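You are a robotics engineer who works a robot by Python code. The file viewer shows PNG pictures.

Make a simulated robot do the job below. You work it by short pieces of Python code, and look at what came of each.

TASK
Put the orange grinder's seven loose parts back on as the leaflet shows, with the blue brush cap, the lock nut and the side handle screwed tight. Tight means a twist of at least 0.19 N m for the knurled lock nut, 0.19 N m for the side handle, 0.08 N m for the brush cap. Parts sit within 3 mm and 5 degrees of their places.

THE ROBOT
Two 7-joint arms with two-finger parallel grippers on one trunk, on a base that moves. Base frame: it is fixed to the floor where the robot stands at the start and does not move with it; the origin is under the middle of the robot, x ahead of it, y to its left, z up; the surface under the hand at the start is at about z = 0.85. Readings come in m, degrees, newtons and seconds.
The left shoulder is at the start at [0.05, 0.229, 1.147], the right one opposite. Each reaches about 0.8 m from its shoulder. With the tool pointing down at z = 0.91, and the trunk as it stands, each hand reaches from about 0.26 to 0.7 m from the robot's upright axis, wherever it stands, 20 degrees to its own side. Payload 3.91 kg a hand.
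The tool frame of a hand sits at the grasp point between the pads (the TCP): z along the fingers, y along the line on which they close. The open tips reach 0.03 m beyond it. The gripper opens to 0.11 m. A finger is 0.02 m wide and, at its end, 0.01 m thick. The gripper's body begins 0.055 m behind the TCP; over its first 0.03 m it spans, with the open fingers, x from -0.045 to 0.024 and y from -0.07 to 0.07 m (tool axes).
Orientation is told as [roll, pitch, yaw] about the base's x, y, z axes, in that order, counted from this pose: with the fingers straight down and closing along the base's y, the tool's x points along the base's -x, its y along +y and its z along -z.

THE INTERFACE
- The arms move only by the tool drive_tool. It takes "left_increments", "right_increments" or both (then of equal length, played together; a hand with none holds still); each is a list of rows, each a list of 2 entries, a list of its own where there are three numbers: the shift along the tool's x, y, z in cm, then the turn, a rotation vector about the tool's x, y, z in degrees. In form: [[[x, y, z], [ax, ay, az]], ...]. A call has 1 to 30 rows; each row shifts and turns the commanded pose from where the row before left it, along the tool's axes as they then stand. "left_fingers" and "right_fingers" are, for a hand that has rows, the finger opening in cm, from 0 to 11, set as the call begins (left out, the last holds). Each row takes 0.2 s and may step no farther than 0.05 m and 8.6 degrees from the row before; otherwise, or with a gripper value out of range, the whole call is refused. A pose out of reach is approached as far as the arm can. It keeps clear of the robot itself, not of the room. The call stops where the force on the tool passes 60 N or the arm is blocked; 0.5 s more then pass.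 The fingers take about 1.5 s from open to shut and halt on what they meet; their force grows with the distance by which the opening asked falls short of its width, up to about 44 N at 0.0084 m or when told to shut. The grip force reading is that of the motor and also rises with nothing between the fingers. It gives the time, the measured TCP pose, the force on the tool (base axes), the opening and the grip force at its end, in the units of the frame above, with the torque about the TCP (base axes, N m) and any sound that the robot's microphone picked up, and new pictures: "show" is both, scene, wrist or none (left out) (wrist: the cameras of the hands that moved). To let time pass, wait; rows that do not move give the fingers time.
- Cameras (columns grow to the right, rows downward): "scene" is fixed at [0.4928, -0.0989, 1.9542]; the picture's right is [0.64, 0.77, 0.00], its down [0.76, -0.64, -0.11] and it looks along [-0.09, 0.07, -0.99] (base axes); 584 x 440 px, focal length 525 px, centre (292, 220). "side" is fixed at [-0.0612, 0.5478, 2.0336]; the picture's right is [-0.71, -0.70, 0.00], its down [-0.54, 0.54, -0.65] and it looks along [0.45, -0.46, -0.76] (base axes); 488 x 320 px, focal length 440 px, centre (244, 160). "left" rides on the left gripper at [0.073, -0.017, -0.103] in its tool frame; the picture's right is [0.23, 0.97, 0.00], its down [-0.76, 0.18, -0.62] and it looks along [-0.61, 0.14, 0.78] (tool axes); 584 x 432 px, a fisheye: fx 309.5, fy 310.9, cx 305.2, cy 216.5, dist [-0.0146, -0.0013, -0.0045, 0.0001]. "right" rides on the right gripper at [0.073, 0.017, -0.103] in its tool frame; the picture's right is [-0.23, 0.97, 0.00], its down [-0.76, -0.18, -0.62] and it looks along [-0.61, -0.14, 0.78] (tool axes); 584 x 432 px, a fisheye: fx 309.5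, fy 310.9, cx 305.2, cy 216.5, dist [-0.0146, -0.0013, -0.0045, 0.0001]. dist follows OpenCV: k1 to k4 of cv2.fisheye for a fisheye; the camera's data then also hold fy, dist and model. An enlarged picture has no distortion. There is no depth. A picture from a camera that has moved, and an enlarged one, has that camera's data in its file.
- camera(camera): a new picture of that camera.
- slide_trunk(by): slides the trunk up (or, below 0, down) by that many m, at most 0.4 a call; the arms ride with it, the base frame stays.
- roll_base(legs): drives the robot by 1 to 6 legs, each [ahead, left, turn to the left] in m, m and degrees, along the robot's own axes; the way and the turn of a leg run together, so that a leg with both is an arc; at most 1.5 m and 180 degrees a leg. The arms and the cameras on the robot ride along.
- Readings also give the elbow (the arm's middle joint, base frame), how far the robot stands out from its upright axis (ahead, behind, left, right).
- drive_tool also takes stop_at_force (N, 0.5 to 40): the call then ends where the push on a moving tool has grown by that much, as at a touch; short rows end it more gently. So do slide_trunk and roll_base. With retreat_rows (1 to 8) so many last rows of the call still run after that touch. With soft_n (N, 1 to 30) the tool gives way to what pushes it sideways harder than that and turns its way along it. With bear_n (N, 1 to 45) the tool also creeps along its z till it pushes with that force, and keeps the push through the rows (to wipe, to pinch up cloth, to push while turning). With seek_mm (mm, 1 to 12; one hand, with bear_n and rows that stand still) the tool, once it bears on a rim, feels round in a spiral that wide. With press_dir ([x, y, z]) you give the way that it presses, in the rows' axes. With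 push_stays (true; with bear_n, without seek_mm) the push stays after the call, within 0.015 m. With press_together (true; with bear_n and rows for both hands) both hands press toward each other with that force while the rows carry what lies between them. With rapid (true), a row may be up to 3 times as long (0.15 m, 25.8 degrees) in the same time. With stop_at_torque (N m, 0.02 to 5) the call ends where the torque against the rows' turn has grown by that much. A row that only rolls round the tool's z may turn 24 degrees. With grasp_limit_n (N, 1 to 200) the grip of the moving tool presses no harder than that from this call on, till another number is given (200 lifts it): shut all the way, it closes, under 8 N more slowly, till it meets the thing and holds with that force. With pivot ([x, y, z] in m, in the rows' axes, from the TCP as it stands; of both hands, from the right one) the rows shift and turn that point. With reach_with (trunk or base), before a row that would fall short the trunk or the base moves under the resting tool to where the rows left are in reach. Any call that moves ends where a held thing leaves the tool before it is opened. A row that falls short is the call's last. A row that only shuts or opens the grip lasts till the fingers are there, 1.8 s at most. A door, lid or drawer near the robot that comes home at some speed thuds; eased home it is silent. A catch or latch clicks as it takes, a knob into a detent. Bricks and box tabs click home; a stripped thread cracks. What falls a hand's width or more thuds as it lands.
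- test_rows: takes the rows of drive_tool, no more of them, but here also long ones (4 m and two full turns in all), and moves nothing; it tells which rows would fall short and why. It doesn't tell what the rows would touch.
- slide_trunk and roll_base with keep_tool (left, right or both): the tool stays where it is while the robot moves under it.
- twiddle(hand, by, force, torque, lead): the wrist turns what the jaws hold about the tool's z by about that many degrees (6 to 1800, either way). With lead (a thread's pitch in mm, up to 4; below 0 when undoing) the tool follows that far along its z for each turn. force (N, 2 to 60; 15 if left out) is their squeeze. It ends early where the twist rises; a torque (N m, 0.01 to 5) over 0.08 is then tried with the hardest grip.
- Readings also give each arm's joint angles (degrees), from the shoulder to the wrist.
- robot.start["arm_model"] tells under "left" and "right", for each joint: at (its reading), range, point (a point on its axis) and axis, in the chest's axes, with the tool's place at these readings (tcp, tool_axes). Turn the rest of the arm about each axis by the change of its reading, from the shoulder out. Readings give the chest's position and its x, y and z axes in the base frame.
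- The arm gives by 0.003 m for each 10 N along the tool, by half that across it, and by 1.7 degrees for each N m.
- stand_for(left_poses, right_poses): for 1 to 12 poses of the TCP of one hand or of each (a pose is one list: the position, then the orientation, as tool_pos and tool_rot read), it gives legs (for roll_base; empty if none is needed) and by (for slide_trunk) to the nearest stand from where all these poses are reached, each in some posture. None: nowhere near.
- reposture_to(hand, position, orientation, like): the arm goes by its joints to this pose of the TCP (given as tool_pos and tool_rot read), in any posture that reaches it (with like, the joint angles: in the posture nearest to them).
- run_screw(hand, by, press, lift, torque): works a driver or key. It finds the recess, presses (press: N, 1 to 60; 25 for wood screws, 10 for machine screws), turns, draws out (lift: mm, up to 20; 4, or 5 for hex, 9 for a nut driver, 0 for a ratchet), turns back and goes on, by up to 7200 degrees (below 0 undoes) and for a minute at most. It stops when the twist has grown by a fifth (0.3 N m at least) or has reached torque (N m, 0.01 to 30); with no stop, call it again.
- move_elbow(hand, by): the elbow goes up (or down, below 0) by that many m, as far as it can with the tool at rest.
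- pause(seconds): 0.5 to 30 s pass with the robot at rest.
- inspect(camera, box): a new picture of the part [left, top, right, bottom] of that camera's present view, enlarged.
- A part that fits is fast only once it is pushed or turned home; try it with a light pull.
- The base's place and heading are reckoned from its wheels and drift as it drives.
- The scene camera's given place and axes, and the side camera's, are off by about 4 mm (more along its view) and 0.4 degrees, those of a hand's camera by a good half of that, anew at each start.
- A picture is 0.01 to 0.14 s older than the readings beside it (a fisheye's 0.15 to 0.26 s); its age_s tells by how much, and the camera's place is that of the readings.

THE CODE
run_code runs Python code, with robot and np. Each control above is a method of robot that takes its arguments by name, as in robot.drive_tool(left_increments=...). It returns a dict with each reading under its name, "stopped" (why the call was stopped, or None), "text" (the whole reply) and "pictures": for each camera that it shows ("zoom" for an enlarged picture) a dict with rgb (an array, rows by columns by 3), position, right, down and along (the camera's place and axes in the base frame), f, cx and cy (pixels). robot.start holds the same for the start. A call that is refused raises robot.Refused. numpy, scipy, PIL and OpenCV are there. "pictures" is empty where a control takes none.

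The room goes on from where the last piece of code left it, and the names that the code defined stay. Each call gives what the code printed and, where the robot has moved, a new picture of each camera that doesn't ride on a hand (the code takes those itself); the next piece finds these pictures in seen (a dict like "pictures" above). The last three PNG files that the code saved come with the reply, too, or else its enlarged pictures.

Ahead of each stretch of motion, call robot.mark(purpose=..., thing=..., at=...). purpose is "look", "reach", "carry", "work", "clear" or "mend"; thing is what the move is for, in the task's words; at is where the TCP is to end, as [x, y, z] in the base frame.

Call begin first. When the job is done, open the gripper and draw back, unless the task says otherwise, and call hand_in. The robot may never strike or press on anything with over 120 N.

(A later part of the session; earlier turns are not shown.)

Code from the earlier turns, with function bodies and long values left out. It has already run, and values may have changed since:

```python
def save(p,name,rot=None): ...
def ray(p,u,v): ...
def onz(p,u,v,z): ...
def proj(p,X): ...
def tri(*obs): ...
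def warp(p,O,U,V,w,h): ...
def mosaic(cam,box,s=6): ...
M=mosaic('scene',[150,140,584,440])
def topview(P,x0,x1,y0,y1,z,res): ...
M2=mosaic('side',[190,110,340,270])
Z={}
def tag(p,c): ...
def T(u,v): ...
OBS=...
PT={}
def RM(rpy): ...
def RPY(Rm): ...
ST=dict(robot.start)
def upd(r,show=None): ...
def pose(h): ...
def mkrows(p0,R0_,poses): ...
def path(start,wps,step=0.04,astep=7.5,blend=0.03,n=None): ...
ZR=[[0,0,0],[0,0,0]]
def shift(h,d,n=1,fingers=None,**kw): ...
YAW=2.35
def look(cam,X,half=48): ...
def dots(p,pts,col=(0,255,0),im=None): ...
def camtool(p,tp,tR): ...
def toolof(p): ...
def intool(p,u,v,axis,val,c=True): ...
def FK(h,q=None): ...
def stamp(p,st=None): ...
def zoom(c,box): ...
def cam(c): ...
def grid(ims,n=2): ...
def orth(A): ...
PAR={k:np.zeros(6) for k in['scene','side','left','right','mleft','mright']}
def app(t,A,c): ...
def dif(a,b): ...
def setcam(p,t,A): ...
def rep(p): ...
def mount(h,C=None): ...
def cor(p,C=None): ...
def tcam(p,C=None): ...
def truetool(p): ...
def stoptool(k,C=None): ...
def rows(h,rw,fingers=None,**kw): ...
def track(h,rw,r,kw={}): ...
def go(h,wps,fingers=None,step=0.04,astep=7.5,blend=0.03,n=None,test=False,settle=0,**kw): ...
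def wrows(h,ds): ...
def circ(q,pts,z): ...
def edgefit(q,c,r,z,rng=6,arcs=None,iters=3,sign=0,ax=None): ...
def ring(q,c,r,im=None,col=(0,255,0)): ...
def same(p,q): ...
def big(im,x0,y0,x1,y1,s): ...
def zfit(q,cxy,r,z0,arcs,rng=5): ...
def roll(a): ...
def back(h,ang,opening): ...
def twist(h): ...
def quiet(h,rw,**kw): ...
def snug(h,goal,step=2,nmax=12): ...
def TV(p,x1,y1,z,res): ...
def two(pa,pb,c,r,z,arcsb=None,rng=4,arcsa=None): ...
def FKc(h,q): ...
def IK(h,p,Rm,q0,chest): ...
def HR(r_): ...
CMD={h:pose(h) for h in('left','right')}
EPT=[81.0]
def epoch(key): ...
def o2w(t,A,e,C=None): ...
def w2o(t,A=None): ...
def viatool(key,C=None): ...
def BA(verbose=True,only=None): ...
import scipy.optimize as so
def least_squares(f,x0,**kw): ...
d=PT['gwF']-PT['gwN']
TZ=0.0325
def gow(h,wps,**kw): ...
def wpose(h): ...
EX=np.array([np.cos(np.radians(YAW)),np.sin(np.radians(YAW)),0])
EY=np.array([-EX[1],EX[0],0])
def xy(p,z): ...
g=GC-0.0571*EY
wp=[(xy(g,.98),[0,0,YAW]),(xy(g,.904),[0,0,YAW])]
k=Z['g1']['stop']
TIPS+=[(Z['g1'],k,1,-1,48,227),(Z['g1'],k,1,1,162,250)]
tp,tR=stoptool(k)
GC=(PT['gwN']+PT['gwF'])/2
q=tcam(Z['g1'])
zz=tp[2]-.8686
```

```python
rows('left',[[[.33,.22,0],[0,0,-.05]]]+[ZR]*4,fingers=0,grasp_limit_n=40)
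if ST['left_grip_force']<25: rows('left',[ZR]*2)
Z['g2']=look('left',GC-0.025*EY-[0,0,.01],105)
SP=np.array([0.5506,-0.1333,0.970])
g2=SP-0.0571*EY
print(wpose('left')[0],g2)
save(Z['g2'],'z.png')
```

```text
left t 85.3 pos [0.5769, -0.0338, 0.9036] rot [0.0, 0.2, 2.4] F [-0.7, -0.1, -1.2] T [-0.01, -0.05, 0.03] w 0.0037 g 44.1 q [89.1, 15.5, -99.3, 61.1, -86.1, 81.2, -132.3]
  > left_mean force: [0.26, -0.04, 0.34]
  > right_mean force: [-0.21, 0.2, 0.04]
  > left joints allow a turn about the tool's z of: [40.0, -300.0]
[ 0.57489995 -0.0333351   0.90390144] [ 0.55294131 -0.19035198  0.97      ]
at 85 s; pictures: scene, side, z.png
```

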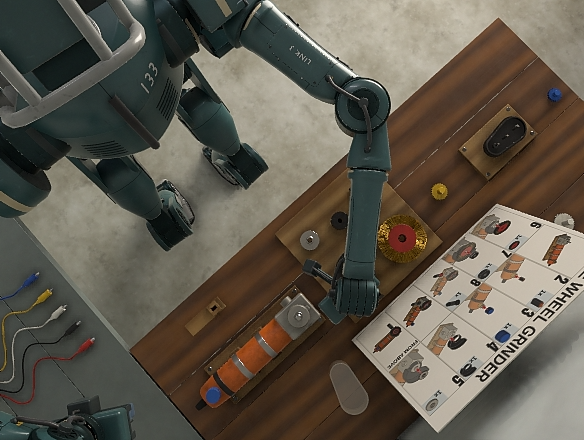

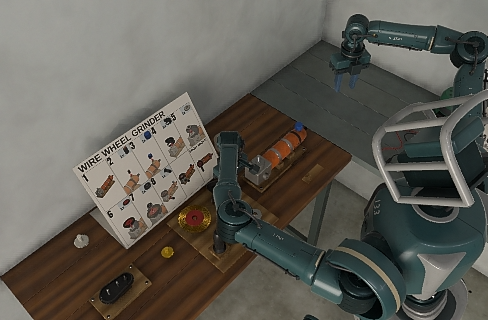

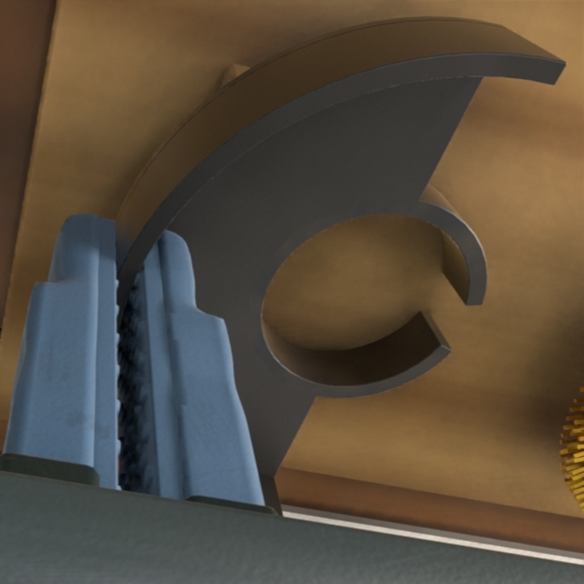

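```python
robot.mark(purpose='carry',thing='guard',at=list(map(float,w2o(xy(g2,.976)))))
p0=wpose('left')[0];off=np.array([-.0008,0,0])
wp=[(xy(p0,1.042),[0,0,YAW]),(xy(g2+off,1.042),[0,0,YAW]),(xy(g2+off,.998),[0,0,YAW])]
gow('left',wp,test=True,step=.035)
gow('left',wp,settle=1,step=.035,blend=.04)
Z['g3']=look('left',xy(SP,.95),70);Z['g3r']=look('right',xy(SP,.95),35);Z['g3c']=look('scene',xy(SP,.95),35);Z['g3s']=look('side',xy(SP,.95),35)
save(grid([Z['g3'],Z['g3r'],topview(cor(Z['g3c']),0.50,0.60,-0.18,-0.08,0.95,0.00018),Z['g3s']]),'z.png')
```

```text
11 every row is in reach
left t 88.0 pos [0.5548, -0.1877, 0.998] rot [-0.1, 0.2, 2.4] F [0.0, -0.3, -1.1] T [-0.02, 0.02, 0.03] w 0.0037 g 43.9 q [96.4, -8.8, -94.3, 42.6, -81.6, 91.1, -126.4]
  > left joints allow a turn about the tool's z of: [40.0, -300.0]
at 88 s; pictures: scene, side, z.png
```

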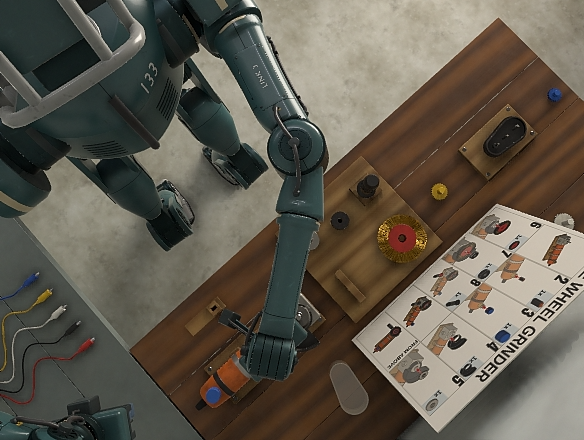

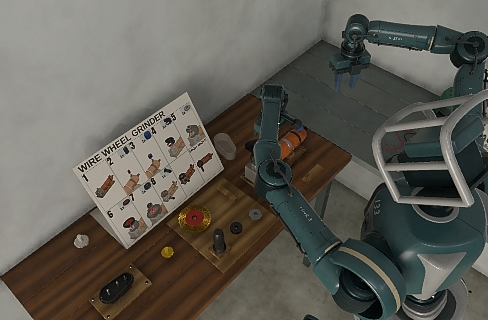

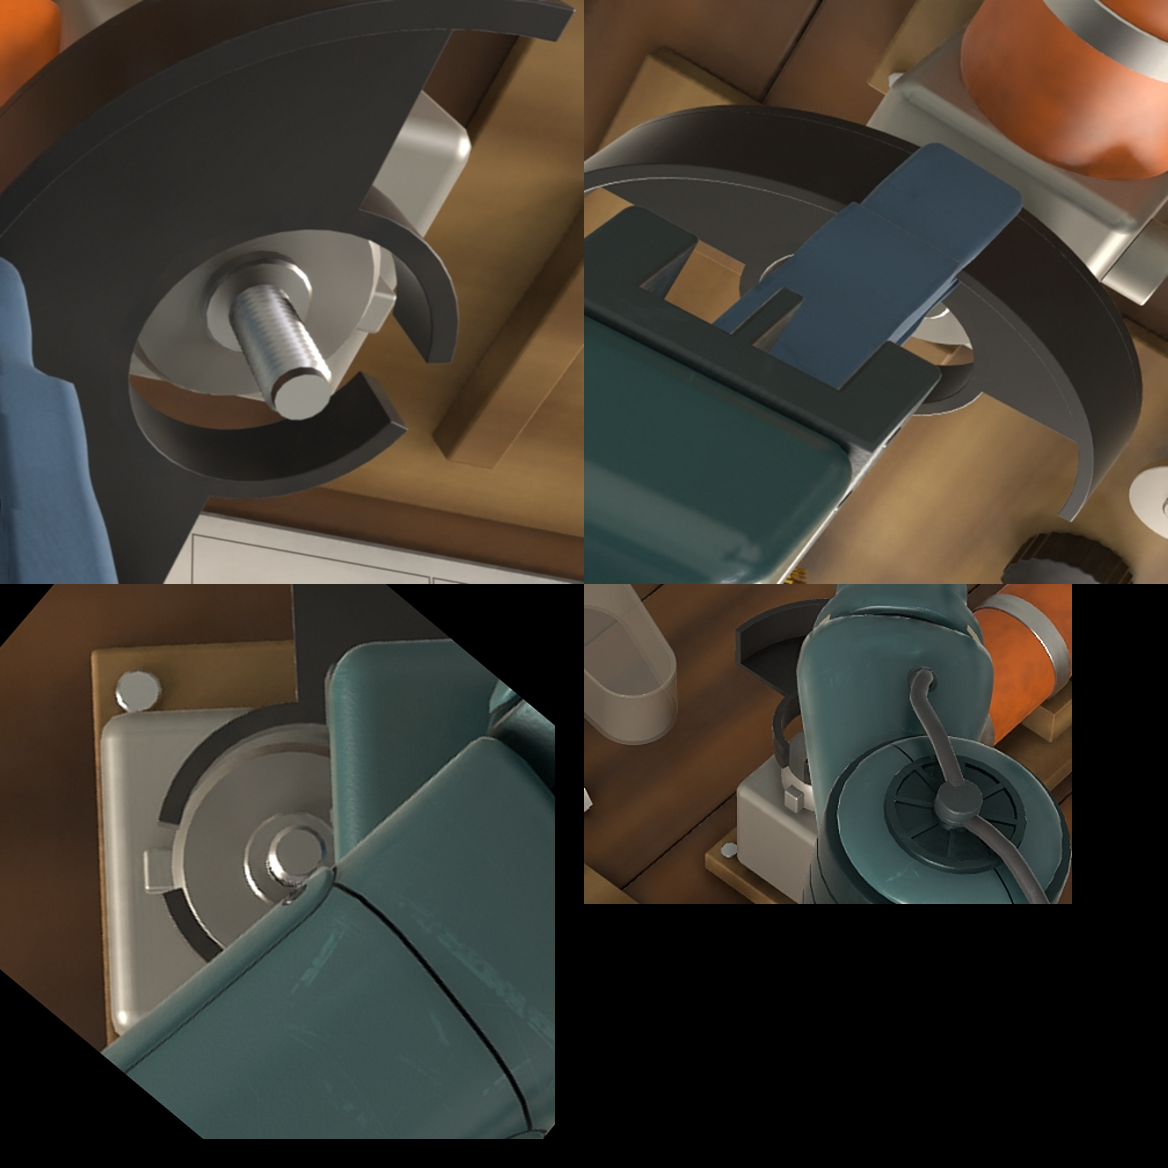

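```python
q=tcam(Z['g3']);zt=.0353;tz=.998
ring_=circ(q,[(290,229),(129,385),(232,480),(393,422),(431,361),(170,275),(380,245)],zt);print('ring',ring_)
print('pl',onz(q,359,208,zt).round(4),onz(q,209,495,zt).round(4),'spindle',onz(q,301,397,tz-.970).round(4))
q2=tcam(Z['g2']);print('before lift',onz(q2,419,201,zt).round(4),onz(q2,314,396,zt).round(4))
qs=cor(Z['g3c'])
a=edgefit(qs,[.5523,-.1333],.0265,.9627,rng=4,arcs=[(5,75),(110,135)]);print('scene ring',a[:3])
b=edgefit(qs,SP,.0087,.9426,rng=3,arcs=[(0,170)]);print('shoulder',b[:3])
Tc=TV(Z['g3c'],.60,-.08,.95,.00018)
print([onz(qs,*Tc(u,v-584)[1:],z_).round(4) for u,v,z_ in[(297,703,.9627),(298,850,.970),(160,822,.9627),(163,896,.9627)]])
```

```text
ring (array([0.001 , 0.0559]), np.float64(0.02289), array([-0.42, -0.52, -0.24,  0.34,  0.28,  1.11, -0.6 ]))
pl [0.027  0.0557 0.0353] [-0.0254  0.056   0.0353] spindle [0.0004 0.0578 0.028 ]
before lift [0.0266 0.0559 0.0353] [-0.0257  0.0556  0.0353]
scene ring (array([ 0.55148592, -0.13410966,  0.9627    ]), np.float64(0.026282414537502075), 0.03361733518743651)
shoulder (array([ 0.55111682, -0.13234166,  0.9426    ]), np.float64(0.00817278354674818), 0.15567201097384242)
[array([ 0.5775, -0.133 ,  0.9627]), array([ 0.5509, -0.133 ,  0.97  ]), array([ 0.5563, -0.1087,  0.9627]), array([ 0.5432, -0.1092,  0.9627])]
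at 88 s; pictures: none, as the robot has not moved
```

```python
rows('left',wrows('left',[[-.0004,.0012,-.002]]+[[0,0,-.003]]*8),stop_at_force=6)
Z['g4']=look('left',xy(SP,.94),70);Z['g4r']=look('right',xy(SP,.94),35);Z['g4c']=look('scene',xy(SP,.94),35);Z['g4s']=look('side',xy(SP,.94),20)
save(grid([Z['g4'],Z['g4r'],topview(cor(Z['g4c']),0.50,0.60,-0.18,-0.08,0.94,0.00018),Z['g4s']]),'z.png')
```

```text
left t 90.6 pos [0.5522, -0.1882, 0.9772] rot [0.1, 0.1, 2.1] F [1.0, 0.9, 0.3] T [0.03, 0.01, -0.04] w 0.0037 g 43.7 q [94.5, -8.3, -95.4, 44.4, -82.7, 89.1, -125.5]
STOPPED stopped in row 9 (left hand): the force on the tool changed by as much as was asked; the commanded pose now lies on the row's line, as far along as the tool got
  > left joints allow a turn about the tool's z of: [40.0, -300.0]
  (resync) [-0.0004  0.0005  0.0052]
at 91 s; pictures: scene, side, z.png
```

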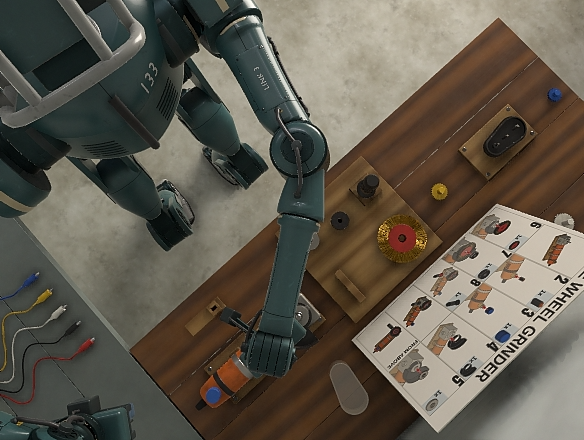

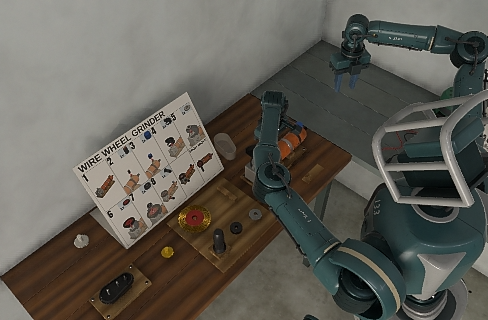

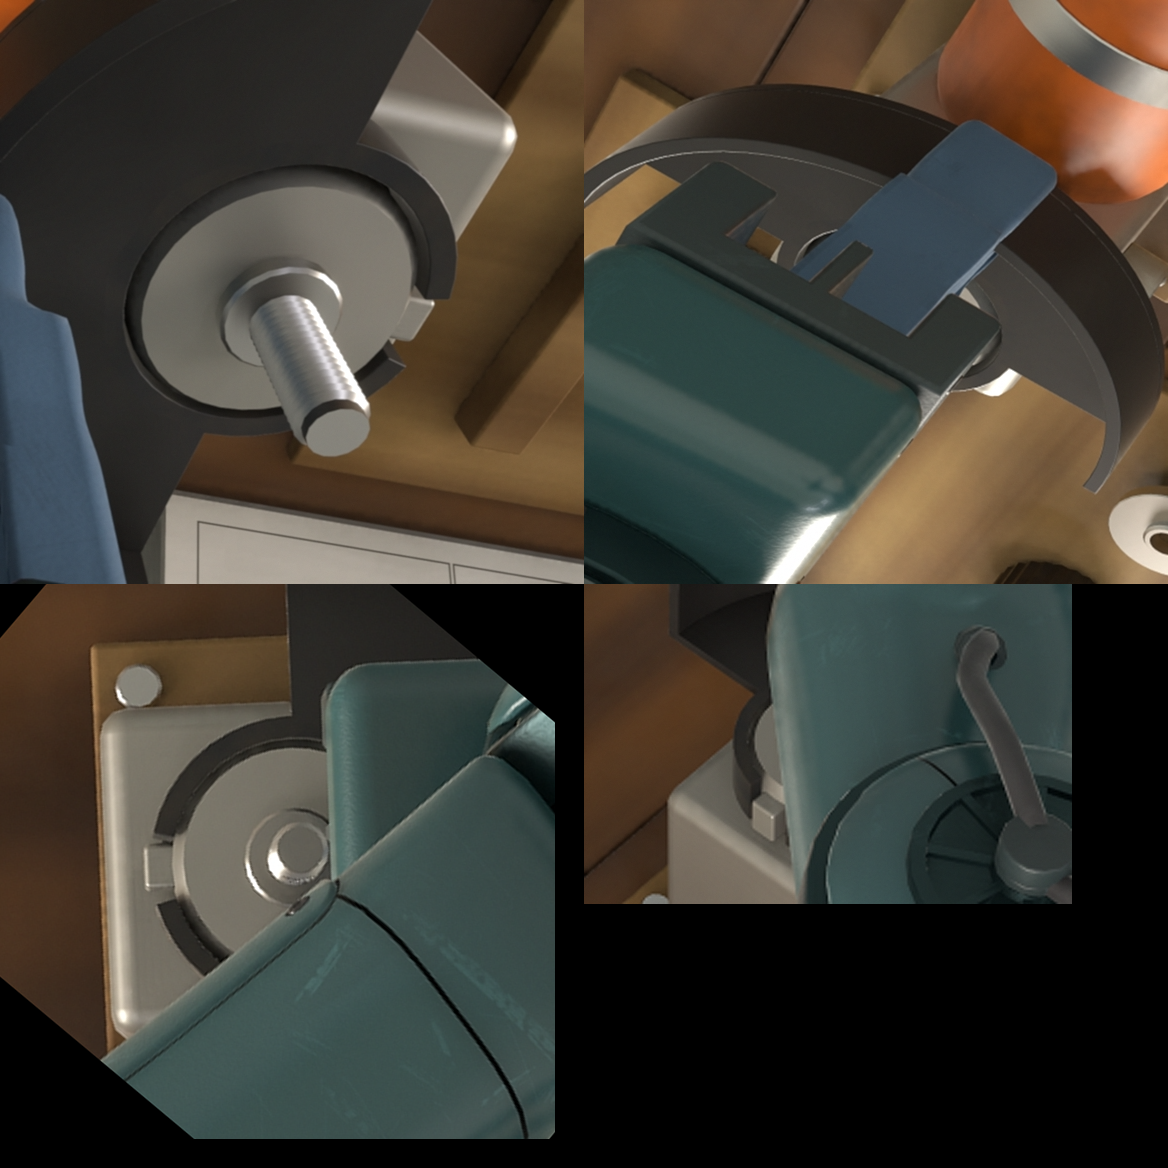

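```python
robot.mark(purpose='work',thing='guard',at=[0.5522,-0.1882,0.976])
rows('left',[ZR]*4,bear_n=10)
Z['g5']=look('left',xy(SP,.94),70);Z['g5s']=look('side',xy(SP,.94),20)
save(grid([Z['g5'],Z['g5s']]),'z.png')
```

```text
left t 91.5 pos [0.552, -0.1884, 0.9769] rot [0.5, -0.2, 2.1] F [2.0, 1.5, 9.4] T [0.24, 0.02, -0.06] w 0.0037 g 44.0 q [94.4, -8.5, -95.5, 44.1, -82.9, 89.2, -125.5]
  > left_mean force: [1.6, 0.83, 6.04]
  > right_mean force: [0.19, 0.06, 0.06]
  > left joints allow a turn about the tool's z of: [40.0, -300.0]
  (resync) [-0.0002 -0.0002 -0.0003]
at 92 s; pictures: scene, side, z.png
```

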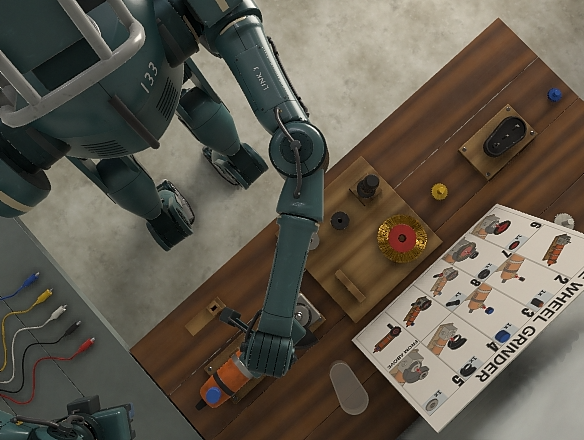

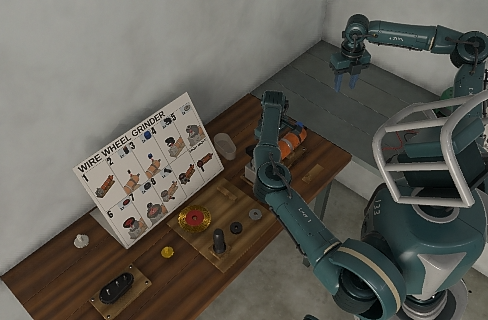

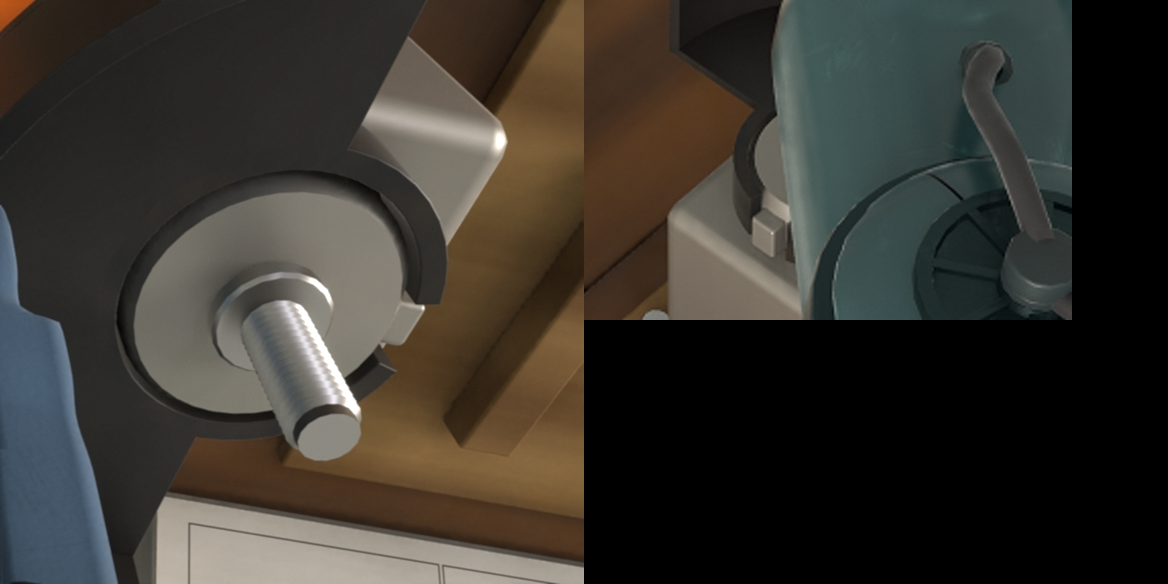

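```python
robot.mark(purpose='clear',thing='guard',at=[0.552,-0.1884,1.02])
rows('left',[ZR,ZR],fingers=2.2);CMD['left']=pose('left')
Z['g6']=look('left',xy(SP,.94),70)
Z['f0r']=look('right',PT['flange'],20);Z['f0c']=look('scene',PT['flange'],30)
q=cor(Z['n2']);print(edgefit(q,PT['flange'],.020,.8658,rng=3,arcs=[(-80,80)])[:3])
print('scene',edgefit(cor(M),PT['flange'],.020,.8658,rng=3)[:3])
ims=[]
for p,s_ in((Z['n5'],5),(M2,7)):
    q=cor(p);u,v=proj(q,PT['flange']).astype(int);h_=292//s_
    q=dict(q,rgb=big(q['rgb'],u-h_,v-h_,u+h_,v+h_,s_),f=q['f']*s_,cx=(q['cx']-(u-h_)+.5)*s_-.5,cy=(q['cy']-(v-h_)+.5)*s_-.5)
    im=ring(q,xy(PT['flange'],.8658),.020);im=ring(q,xy(PT['flange'],.8618),.020,im,(255,0,0));ims.append(im)
save(grid([Z['g6']]+ims,3),'z.png')
```

```text
left t 92.9 pos [0.552, -0.1884, 0.9769] rot [0.6, -0.2, 2.1] F [0.8, 0.0, -1.0] T [-0.02, -0.02, 0.03] w 0.0214 g 0.2 q [94.5, -8.4, -95.5, 44.4, -82.9, 89.2, -125.4]
  > left_mean force: [0.26, -0.17, -0.07]
  > right_mean force: [-0.46, -0.15, 0.18]
  > left joints allow a turn about the tool's z of: [40.0, -300.0]
(array([ 0.45056817, -0.01723668,  0.8658    ]), np.float64(0.0197806667619599), 0.06934507276598438)
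scene (array([ 0.45042008, -0.01691599,  0.8658    ]), np.float64(0.019873765066054167), 0.16834026681527248)
at 93 s; pictures: scene, side, z.png
```

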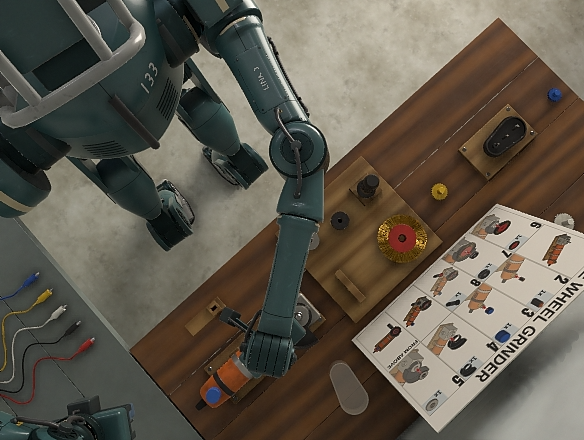

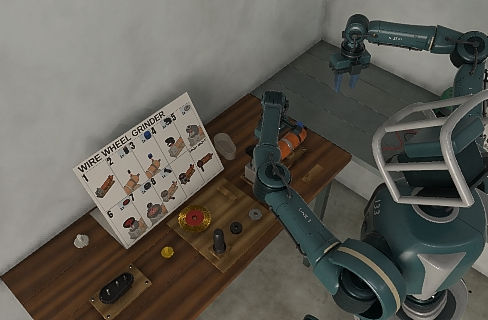

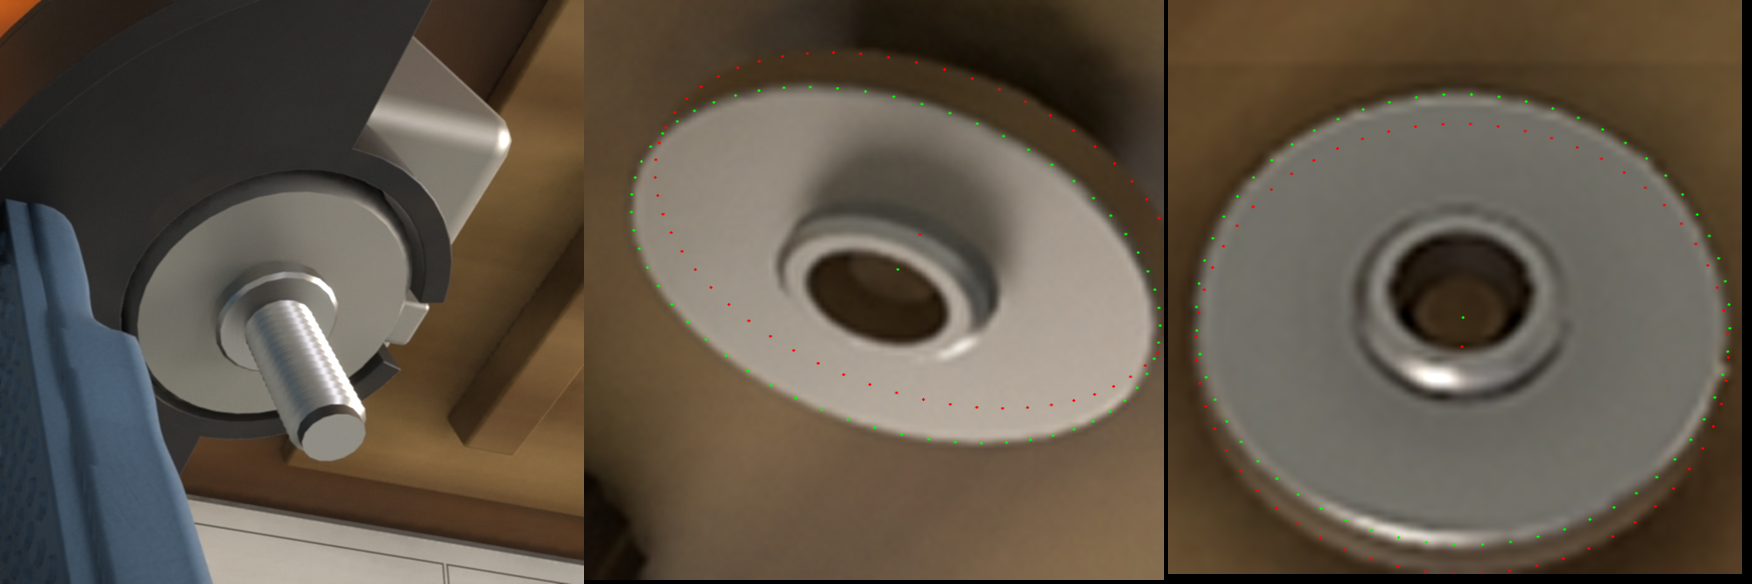

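```python
FL=PT['flange'].copy();Y9=[0,0,YAW+90]
robot.mark(purpose='reach',thing='flange',at=list(map(float,w2o(xy(FL,.892)))))
p0=wpose('left')[0]
wp=[(xy(p0,1.035),[0,0,YAW]),([.47,-.06,1.02],[0,0,75]),(xy(FL,.96),Y9),(xy(FL,.892),Y9)]
gow('left',wp,test=True,astep=8.2)
gow('left',wp,fingers=5.4,settle=1,astep=8.2)
Z['f1']=look('left',FL,80);Z['f1r']=look('right',FL,25);Z['g7s']=look('side',xy(SP,.94),35);Z['g7c']=look('scene',xy(SP,.94)-[0,.015,0],48);Z['g7r']=look('right',xy(SP,.94),55)
save(grid([Z['f1'],Z['f1r'],Z['g7r'],Z['g7s'],topview(cor(Z['g7c']),0.485,0.615,-0.21,-0.08,0.95,0.000225)],3),'z.png')
print(edgefit(tcam(Z['f1']),[0,0],.0198,.892-.8658,rng=15)[:3])
```

```text
16 every row is in reach
left t 96.5 pos [0.4483, -0.0191, 0.8871] rot [0.1, 0.8, 92.7] F [0.8, 0.0, 0.7] T [0.04, -0.02, 0.03] w 0.0537 g 0.3 q [91.8, 31.6, -105.2, 100.4, -90.7, 75.1, -18.5]
  > left joints allow a turn about the tool's z of: [150.0, -190.0]
(array([-0.00142177, -0.00109904,  0.0262    ]), np.float64(0.019122484253832523), 0.3748222668359079)
at 96 s; pictures: scene, side, z.png
```

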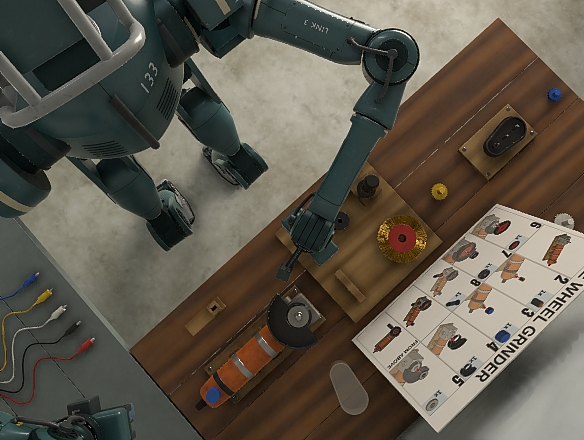

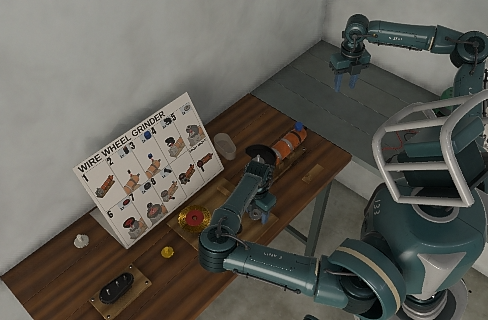

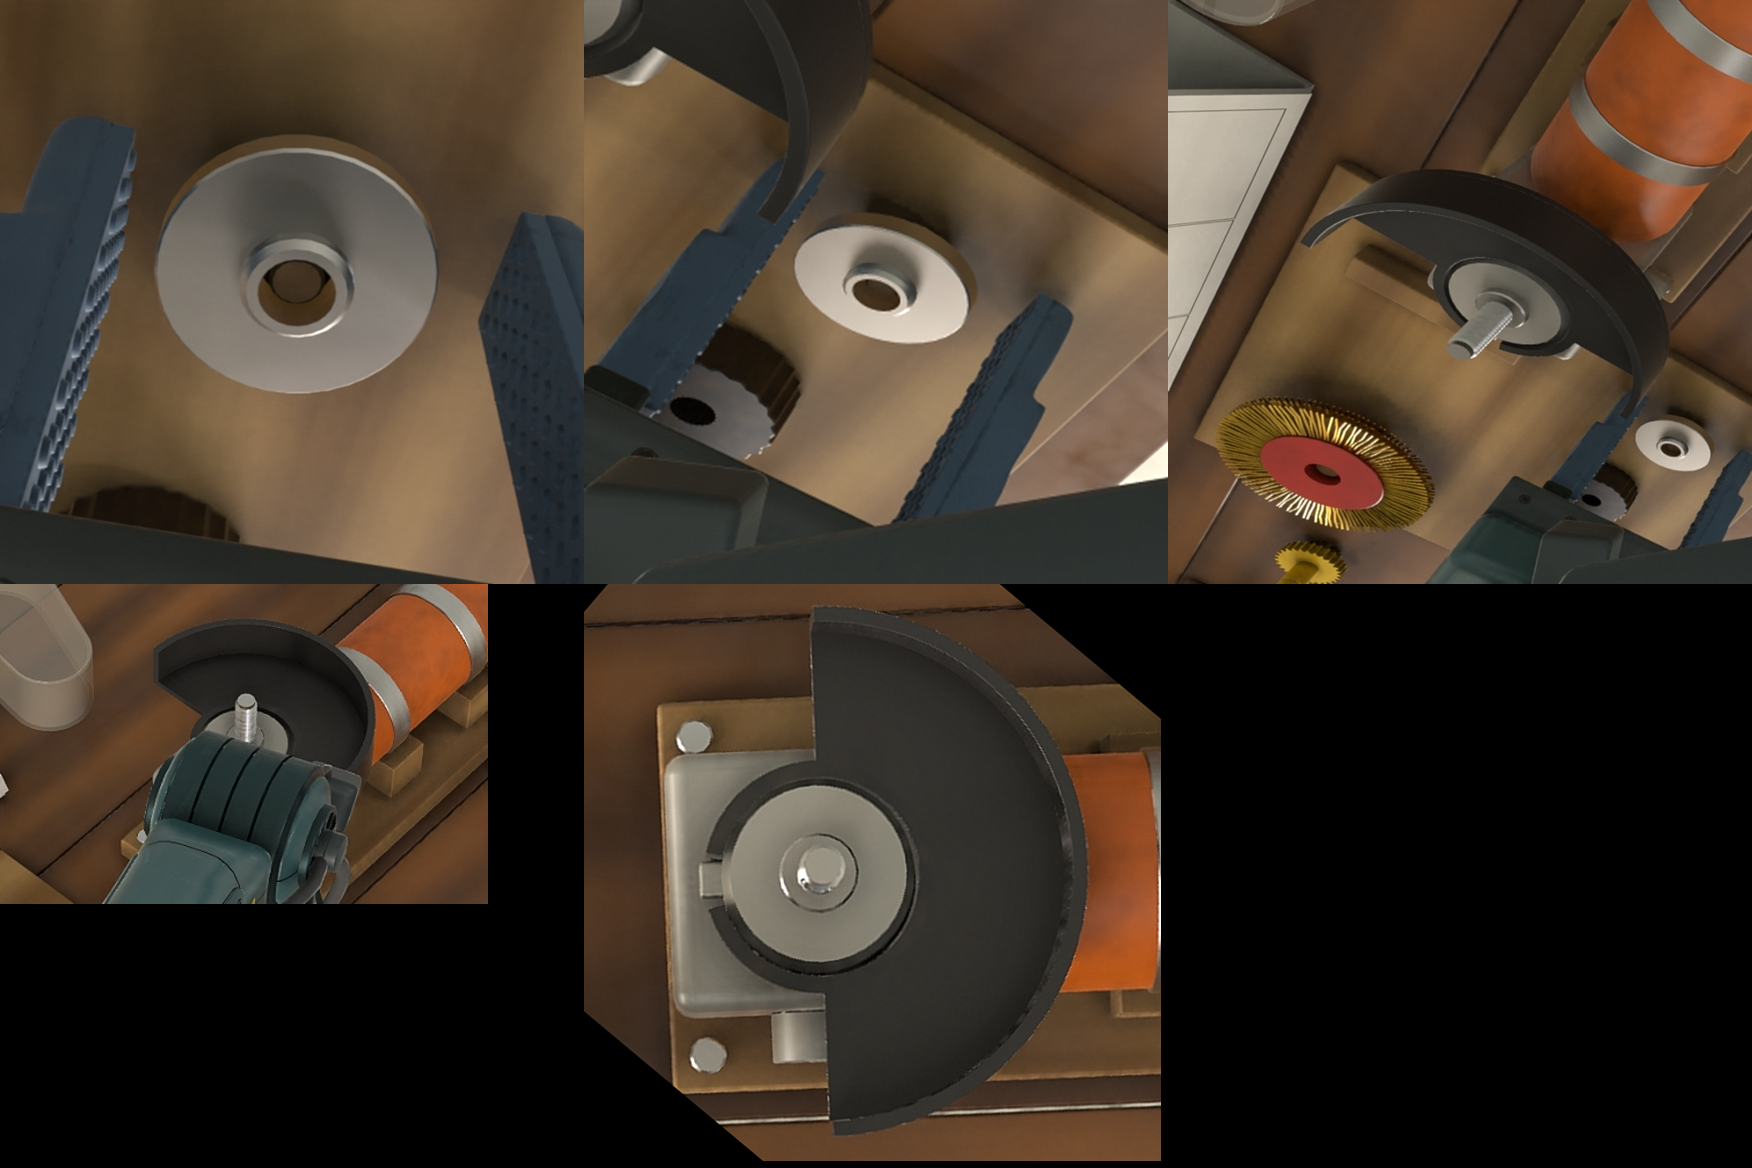

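```python
k=Z['f1']['stop'];rs=Z['n5']['stop']
for kk in('f1r','g7r'): Z[kk]['stop']=rs
OBS['flange'].append((Z['f1'],296,293))
TIPS+=[(Z['f1'],k,1,-1,135,128),(Z['f1'],k,1,1,523,212),(Z['f1'],k,-1,1,479,320),(Z['f1r'],k,1,-1,241,172),(Z['f1r'],k,1,1,457,292)]
BA(False,only=['flange','spindle'])
tp,tR=stoptool(k);print(tp,RPY(tR),tR.T@(PT['flange']-tp),wpose('left')[0],RPY(CMD['left'][1]),FK('left')[0],RPY(FK('left')[1]),PAR[k])
print(edgefit(tcam(Z['f1']),[.0,-.002],.0198,tp[2]-.8658,rng=8,arcs=[(80,280)])[:3])
```

```text
flange [ 0.4509 -0.0167  0.8677] sd [0.5 0.4 1.3] [0.35, 0.51, 0.09, 0.69, 0.2, 0.61, 0.46]
spindle [ 0.5512 -0.1333  0.9687] sd [0.5 0.4 1.2] [0.51, 0.15, 0.23, 0.03, 0.24, 0.06]
[ 0.44885889 -0.01943863  0.88810478] [ 0.09297216  0.723433   92.67593878] [-0.00287921 -0.00218932  0.02040174] [ 0.45038175 -0.01797247  0.890775  ] [2.46950556e-02 2.00037916e-01 9.25255055e+01] [ 0.44763628 -0.01851805  0.885021  ] [ 0.1571479   0.67867911 92.85954917] [ 2.86345376e-05  2.08036225e-04 -9.90783829e-04 -1.26748237e-03
  3.10654550e-04 -1.09416899e-03]
(array([-0.00304044, -0.00244673,  0.02230478]), np.float64(0.01913893238200626), 0.03820703860258831)
at 96 s; pictures: none, as the robot has not moved
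```

```python
OBS['flange'].pop();TIPS=TIPS[:-5]
upd(robot.pause(seconds=0.5),'left')
Z['f2']=look('left',FL,80);Z['f2r']=look('right',FL,25);Z['f2r']['stop']=rs
print(edgefit(tcam(Z['f2']),[-.003,-.002],.0195,.0223,rng=10,arcs=[(80,280)])[:3])
print(FK('left')[0],ST['chest position'],ST['trunk travel left (down, up)'])
save(grid([Z['f2'],Z['f2r']]),'z.png')
```

```text
left t 97.0 pos [0.4483, -0.0191, 0.8872] rot [0.1, 0.8, 92.7] F [-0.6, 1.1, 0.1] T [0.0, 0.01, -0.02] w 0.0538 g 0.2 q [91.8, 31.6, -105.2, 100.5, -90.7, 75.1, -18.5]
  > left_mean force: [0.36, 0.41, 0.95]
  > right_mean force: [-0.16, -0.4, 0.33]
(array([-0.00500358, -0.00171345,  0.0223    ]), np.float64(0.018362932320528352), 0.3241926353991197)
[ 0.44708342 -0.01877585  0.88502262] [-0.0001, -0.1277, 1.1461] [-0.367, 0.136]
at 97 s; pictures: scene, side, z.png
```

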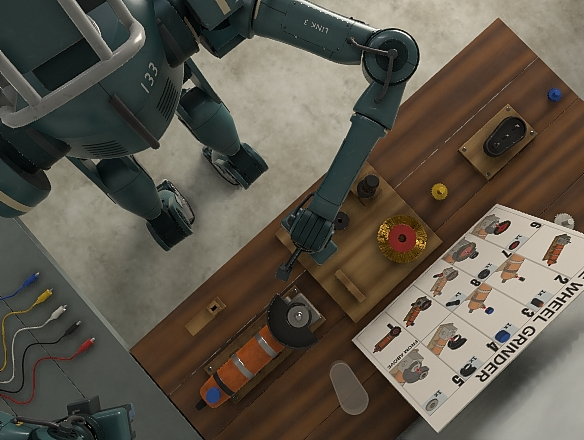

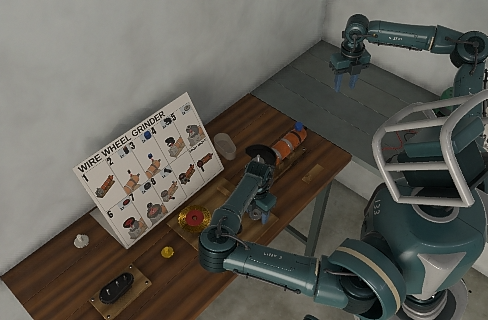

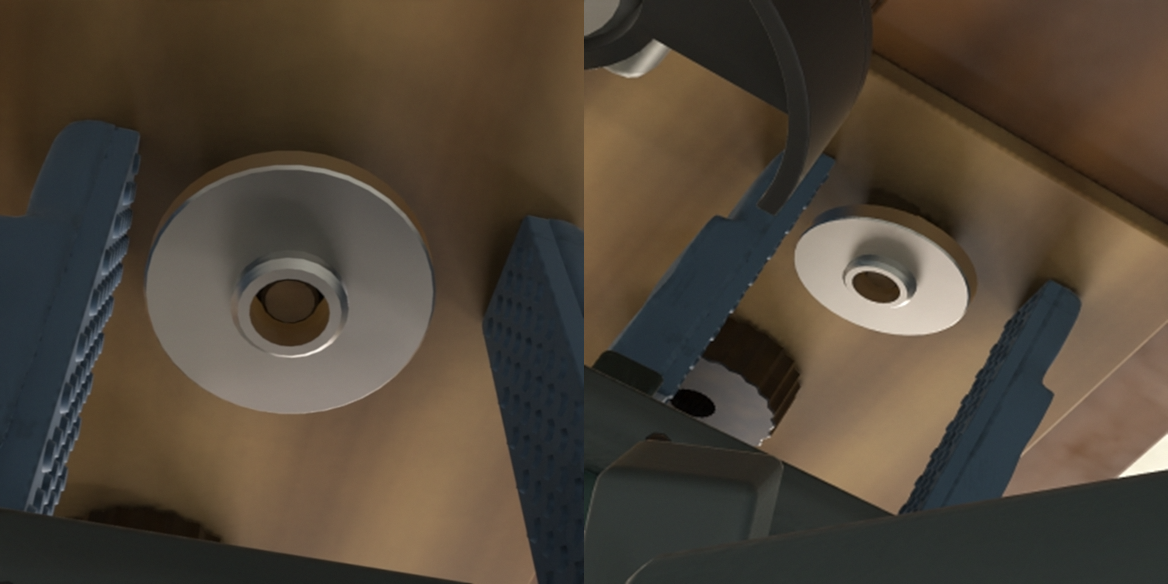

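```python
k=Z['f2']['stop']
OBS['flange'].append((Z['f2'],289,312))
TIPS+=[(Z['f2'],k,1,-1,140,132),(Z['f2'],k,1,1,528,216),(Z['f2'],k,-1,1,484,324),(Z['f2r'],k,1,-1,252,159),(Z['f2r'],k,1,1,465,280)]
# drop the view that was taken in motion
for n_ in OBS: OBS[n_]=[o for o in OBS[n_] if o[0] is not Z['g1']]
TIPS=[t for t in TIPS if t[0] is not Z['g1']]
BA(False,only=['flange','spindle','nut','wheel','handle','boss','boardNR'])
tp,tR=stoptool(k);print(tp,RPY(tR),tR.T@(PT['flange']-tp),PAR[k].round(4),PAR['ep1'].round(4),PAR['tip'].round(4))
e=edgefit(tcam(Z['f2']),[-.004,-.002],.0198,tp[2]-(PT['flange'][2]-.003),rng=8,arcs=[(80,280)],sign=-1);print(e[:3])
```

```text
flange [ 0.451  -0.0166  0.8681] sd [0.5 0.4 1.3] [0.42, 0.46, 0.11, 0.83, 0.32, 0.77, 0.6]
nut [0.4601 0.0587 0.8657] sd [0.5 0.5 1.3] [0.41, 0.26, 0.19, 0.02, 0.13, 0.64]
wheel [0.5701 0.1306 0.8781] sd [0.7 0.6 1.5] [0.15, 0.18, 0.55]
boardNR [ 0.3932 -0.0638  0.8505] sd [0.5 0.4 1.3] [0.44, 0.6, 0.57, 0.26, 0.39]
spindle [ 0.5512 -0.1333  0.9689] sd [0.5 0.4 1.2] [0.51, 0.14, 0.21, 0.04, 0.21, 0.08]
boss [ 0.5085 -0.1344  0.8952] sd [0.5 0.4 1.2] [0.11, 0.37, 0.33, 0.16]
handle [0.4443 0.1434 0.9553] sd [0.7 0.6 1.6] [0.64, 0.16]
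[ 0.44792035 -0.02102472  0.88712644] [ 0.13463457  0.82916638 92.69990543] [-0.00452268 -0.00327995  0.01898493] [ 0.0006 -0.0012 -0.0009  0.0004  0.0011 -0.0002] [-0.0002  0.0001 -0.      0.      0.     -0.0009] [ 0.0001  0.0003  0.0026  0.      0.     -0.    ]
(array([-0.00585547, -0.0033243 ,  0.02205605]), np.float64(0.019646121996583856), 0.033779511959909636)
at 97 s; pictures: none, as the robot has not moved
```

```python
def rel(h,dtool,rpy=None,n=2,settle=0,fingers=None,**kw):
    """shift in tool axes (m) and turn to rpy, from the measured pose"""
    p,Rm=pose(h);CMD[h]=(p,Rm)
    return go(h,[(p+Rm@np.array(dtool),Rm if rpy is None else (RM(rpy) if np.shape(rpy)==(3,) else rpy))],n=n,settle=settle,fingers=fingers,**kw)
OBS['flange'][-1]=(Z['f2'],289,316)
rel('left',[-.0053,-.0032,-.0042],Y9,n=2)
rows('left',[ZR],fingers=0,grasp_limit_n=20)
Z['f3']=look('left',FL,80);Z['f3r']=look('right',FL,25);Z['f3r']['stop']=rs
e=edgefit(tcam(Z['f3']),[0,0],.0198,.0265,rng=8,arcs=[(120,240)],sign=-1);print(e[:3])
save(grid([ring(tcam(Z['f3']),e[0],e[1]),Z['f3r']]),'z.png')
```

```text
left t 97.6 pos [0.4515, -0.0142, 0.8898] rot [0.2, -0.4, 92.3] F [-0.2, 0.0, 0.4] T [0.0, 0.02, -0.02] w 0.0538 g 0.1 q [92.3, 31.7, -105.2, 99.6, -90.3, 76.3, -19.9]
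  > left joints allow a turn about the tool's z of: [150.0, -190.0]
left t 98.9 pos [0.4514, -0.0141, 0.8898] rot [0.2, -0.4, 92.3] F [0.1, 0.1, 0.3] T [-0.02, 0.01, -0.03] w 0.0391 g 17.5 q [92.3, 31.7, -105.3, 99.7, -90.3, 76.3, -19.9]
  > left_mean force: [-0.25, -0.12, -0.05]
  > right_mean force: [0.08, 0.15, -0.03]
  > left joints allow a turn about the tool's z of: [150.0, -190.0]
(array([0.00048687, 0.00032932, 0.0265    ]), np.float64(0.02018299763744964), 0.03303853192007135)
at 99 s; pictures: scene, side, z.png
```

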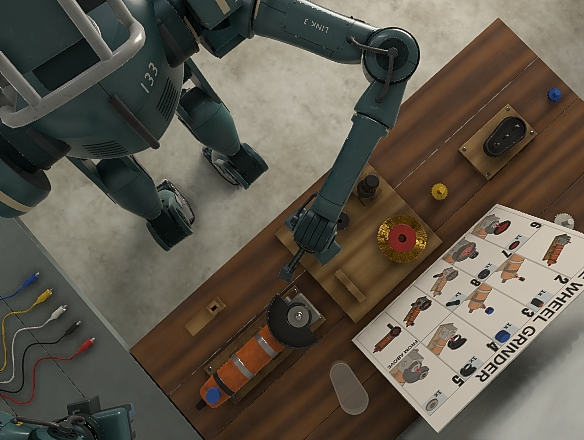

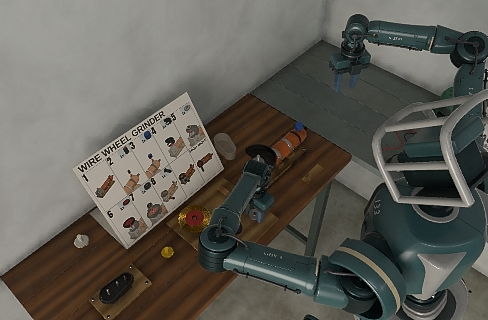

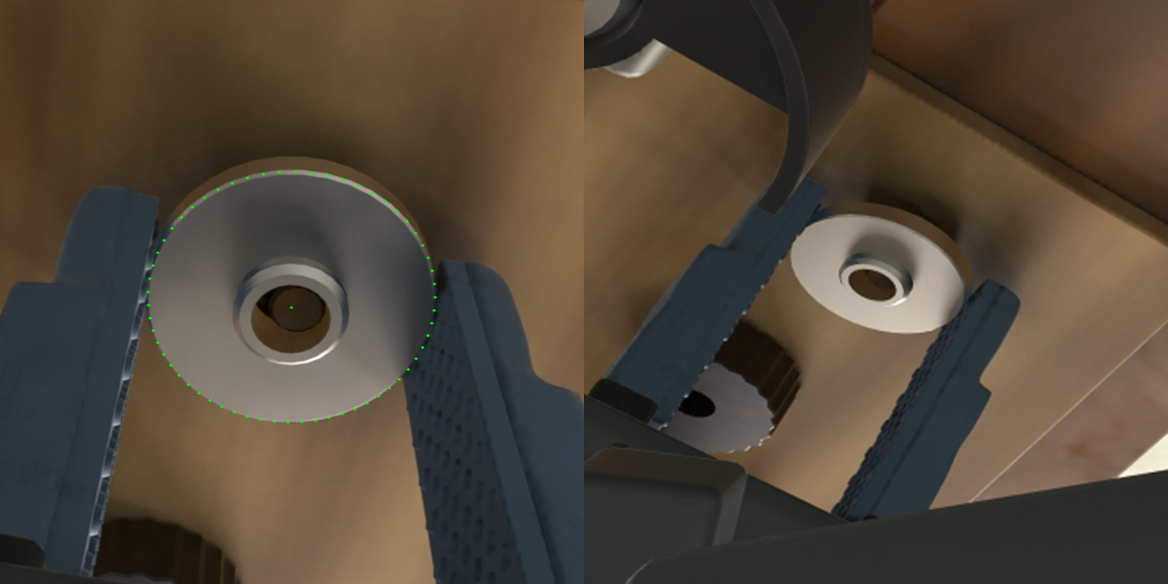

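```python
SP=PT['spindle'].copy()
t=SP+[0,.002,0]
robot.mark(purpose='carry',thing='flange',at=list(map(float,w2o(xy(t,.973)))))
p0=wpose('left')[0];CMD['left']=((CMD['left'][0]+pose('left')[0])/2,CMD['left'][1])
wp=[(xy(p0,.96),Y9),([.49,-.062,1.025],Y9),(xy(t,1.025),Y9),(xy(t,1.003),Y9)]
gow('left',wp,settle=3,step=.035)
Z['f4']=look('left',SP+[0,0,.008],60);Z['f4r']=look('right',SP+[0,0,.005],25);Z['f4r']['stop']=rs;Z['f4s']=look('side',SP,20)
save(grid([Z['f4'],dots(Z['f4r'],[SP]),Z['f4s']],3),'z.png')
```

```text
left t 101.6 pos [0.5526, -0.1305, 1.0006] rot [0.0, -0.1, 92.5] F [-1.0, 0.5, -0.5] T [0.01, 0.01, 0.0] w 0.0391 g 16.8 q [99.0, 3.4, -97.5, 57.5, -78.7, 89.0, -34.2]
  > left_mean force: [0.16, 0.27, -0.61]
  > right_mean force: [-0.54, 0.18, 0.34]
  > left joints allow a turn about the tool's z of: [130.0, -210.0]
at 102 s; pictures: scene, side, z.png
```

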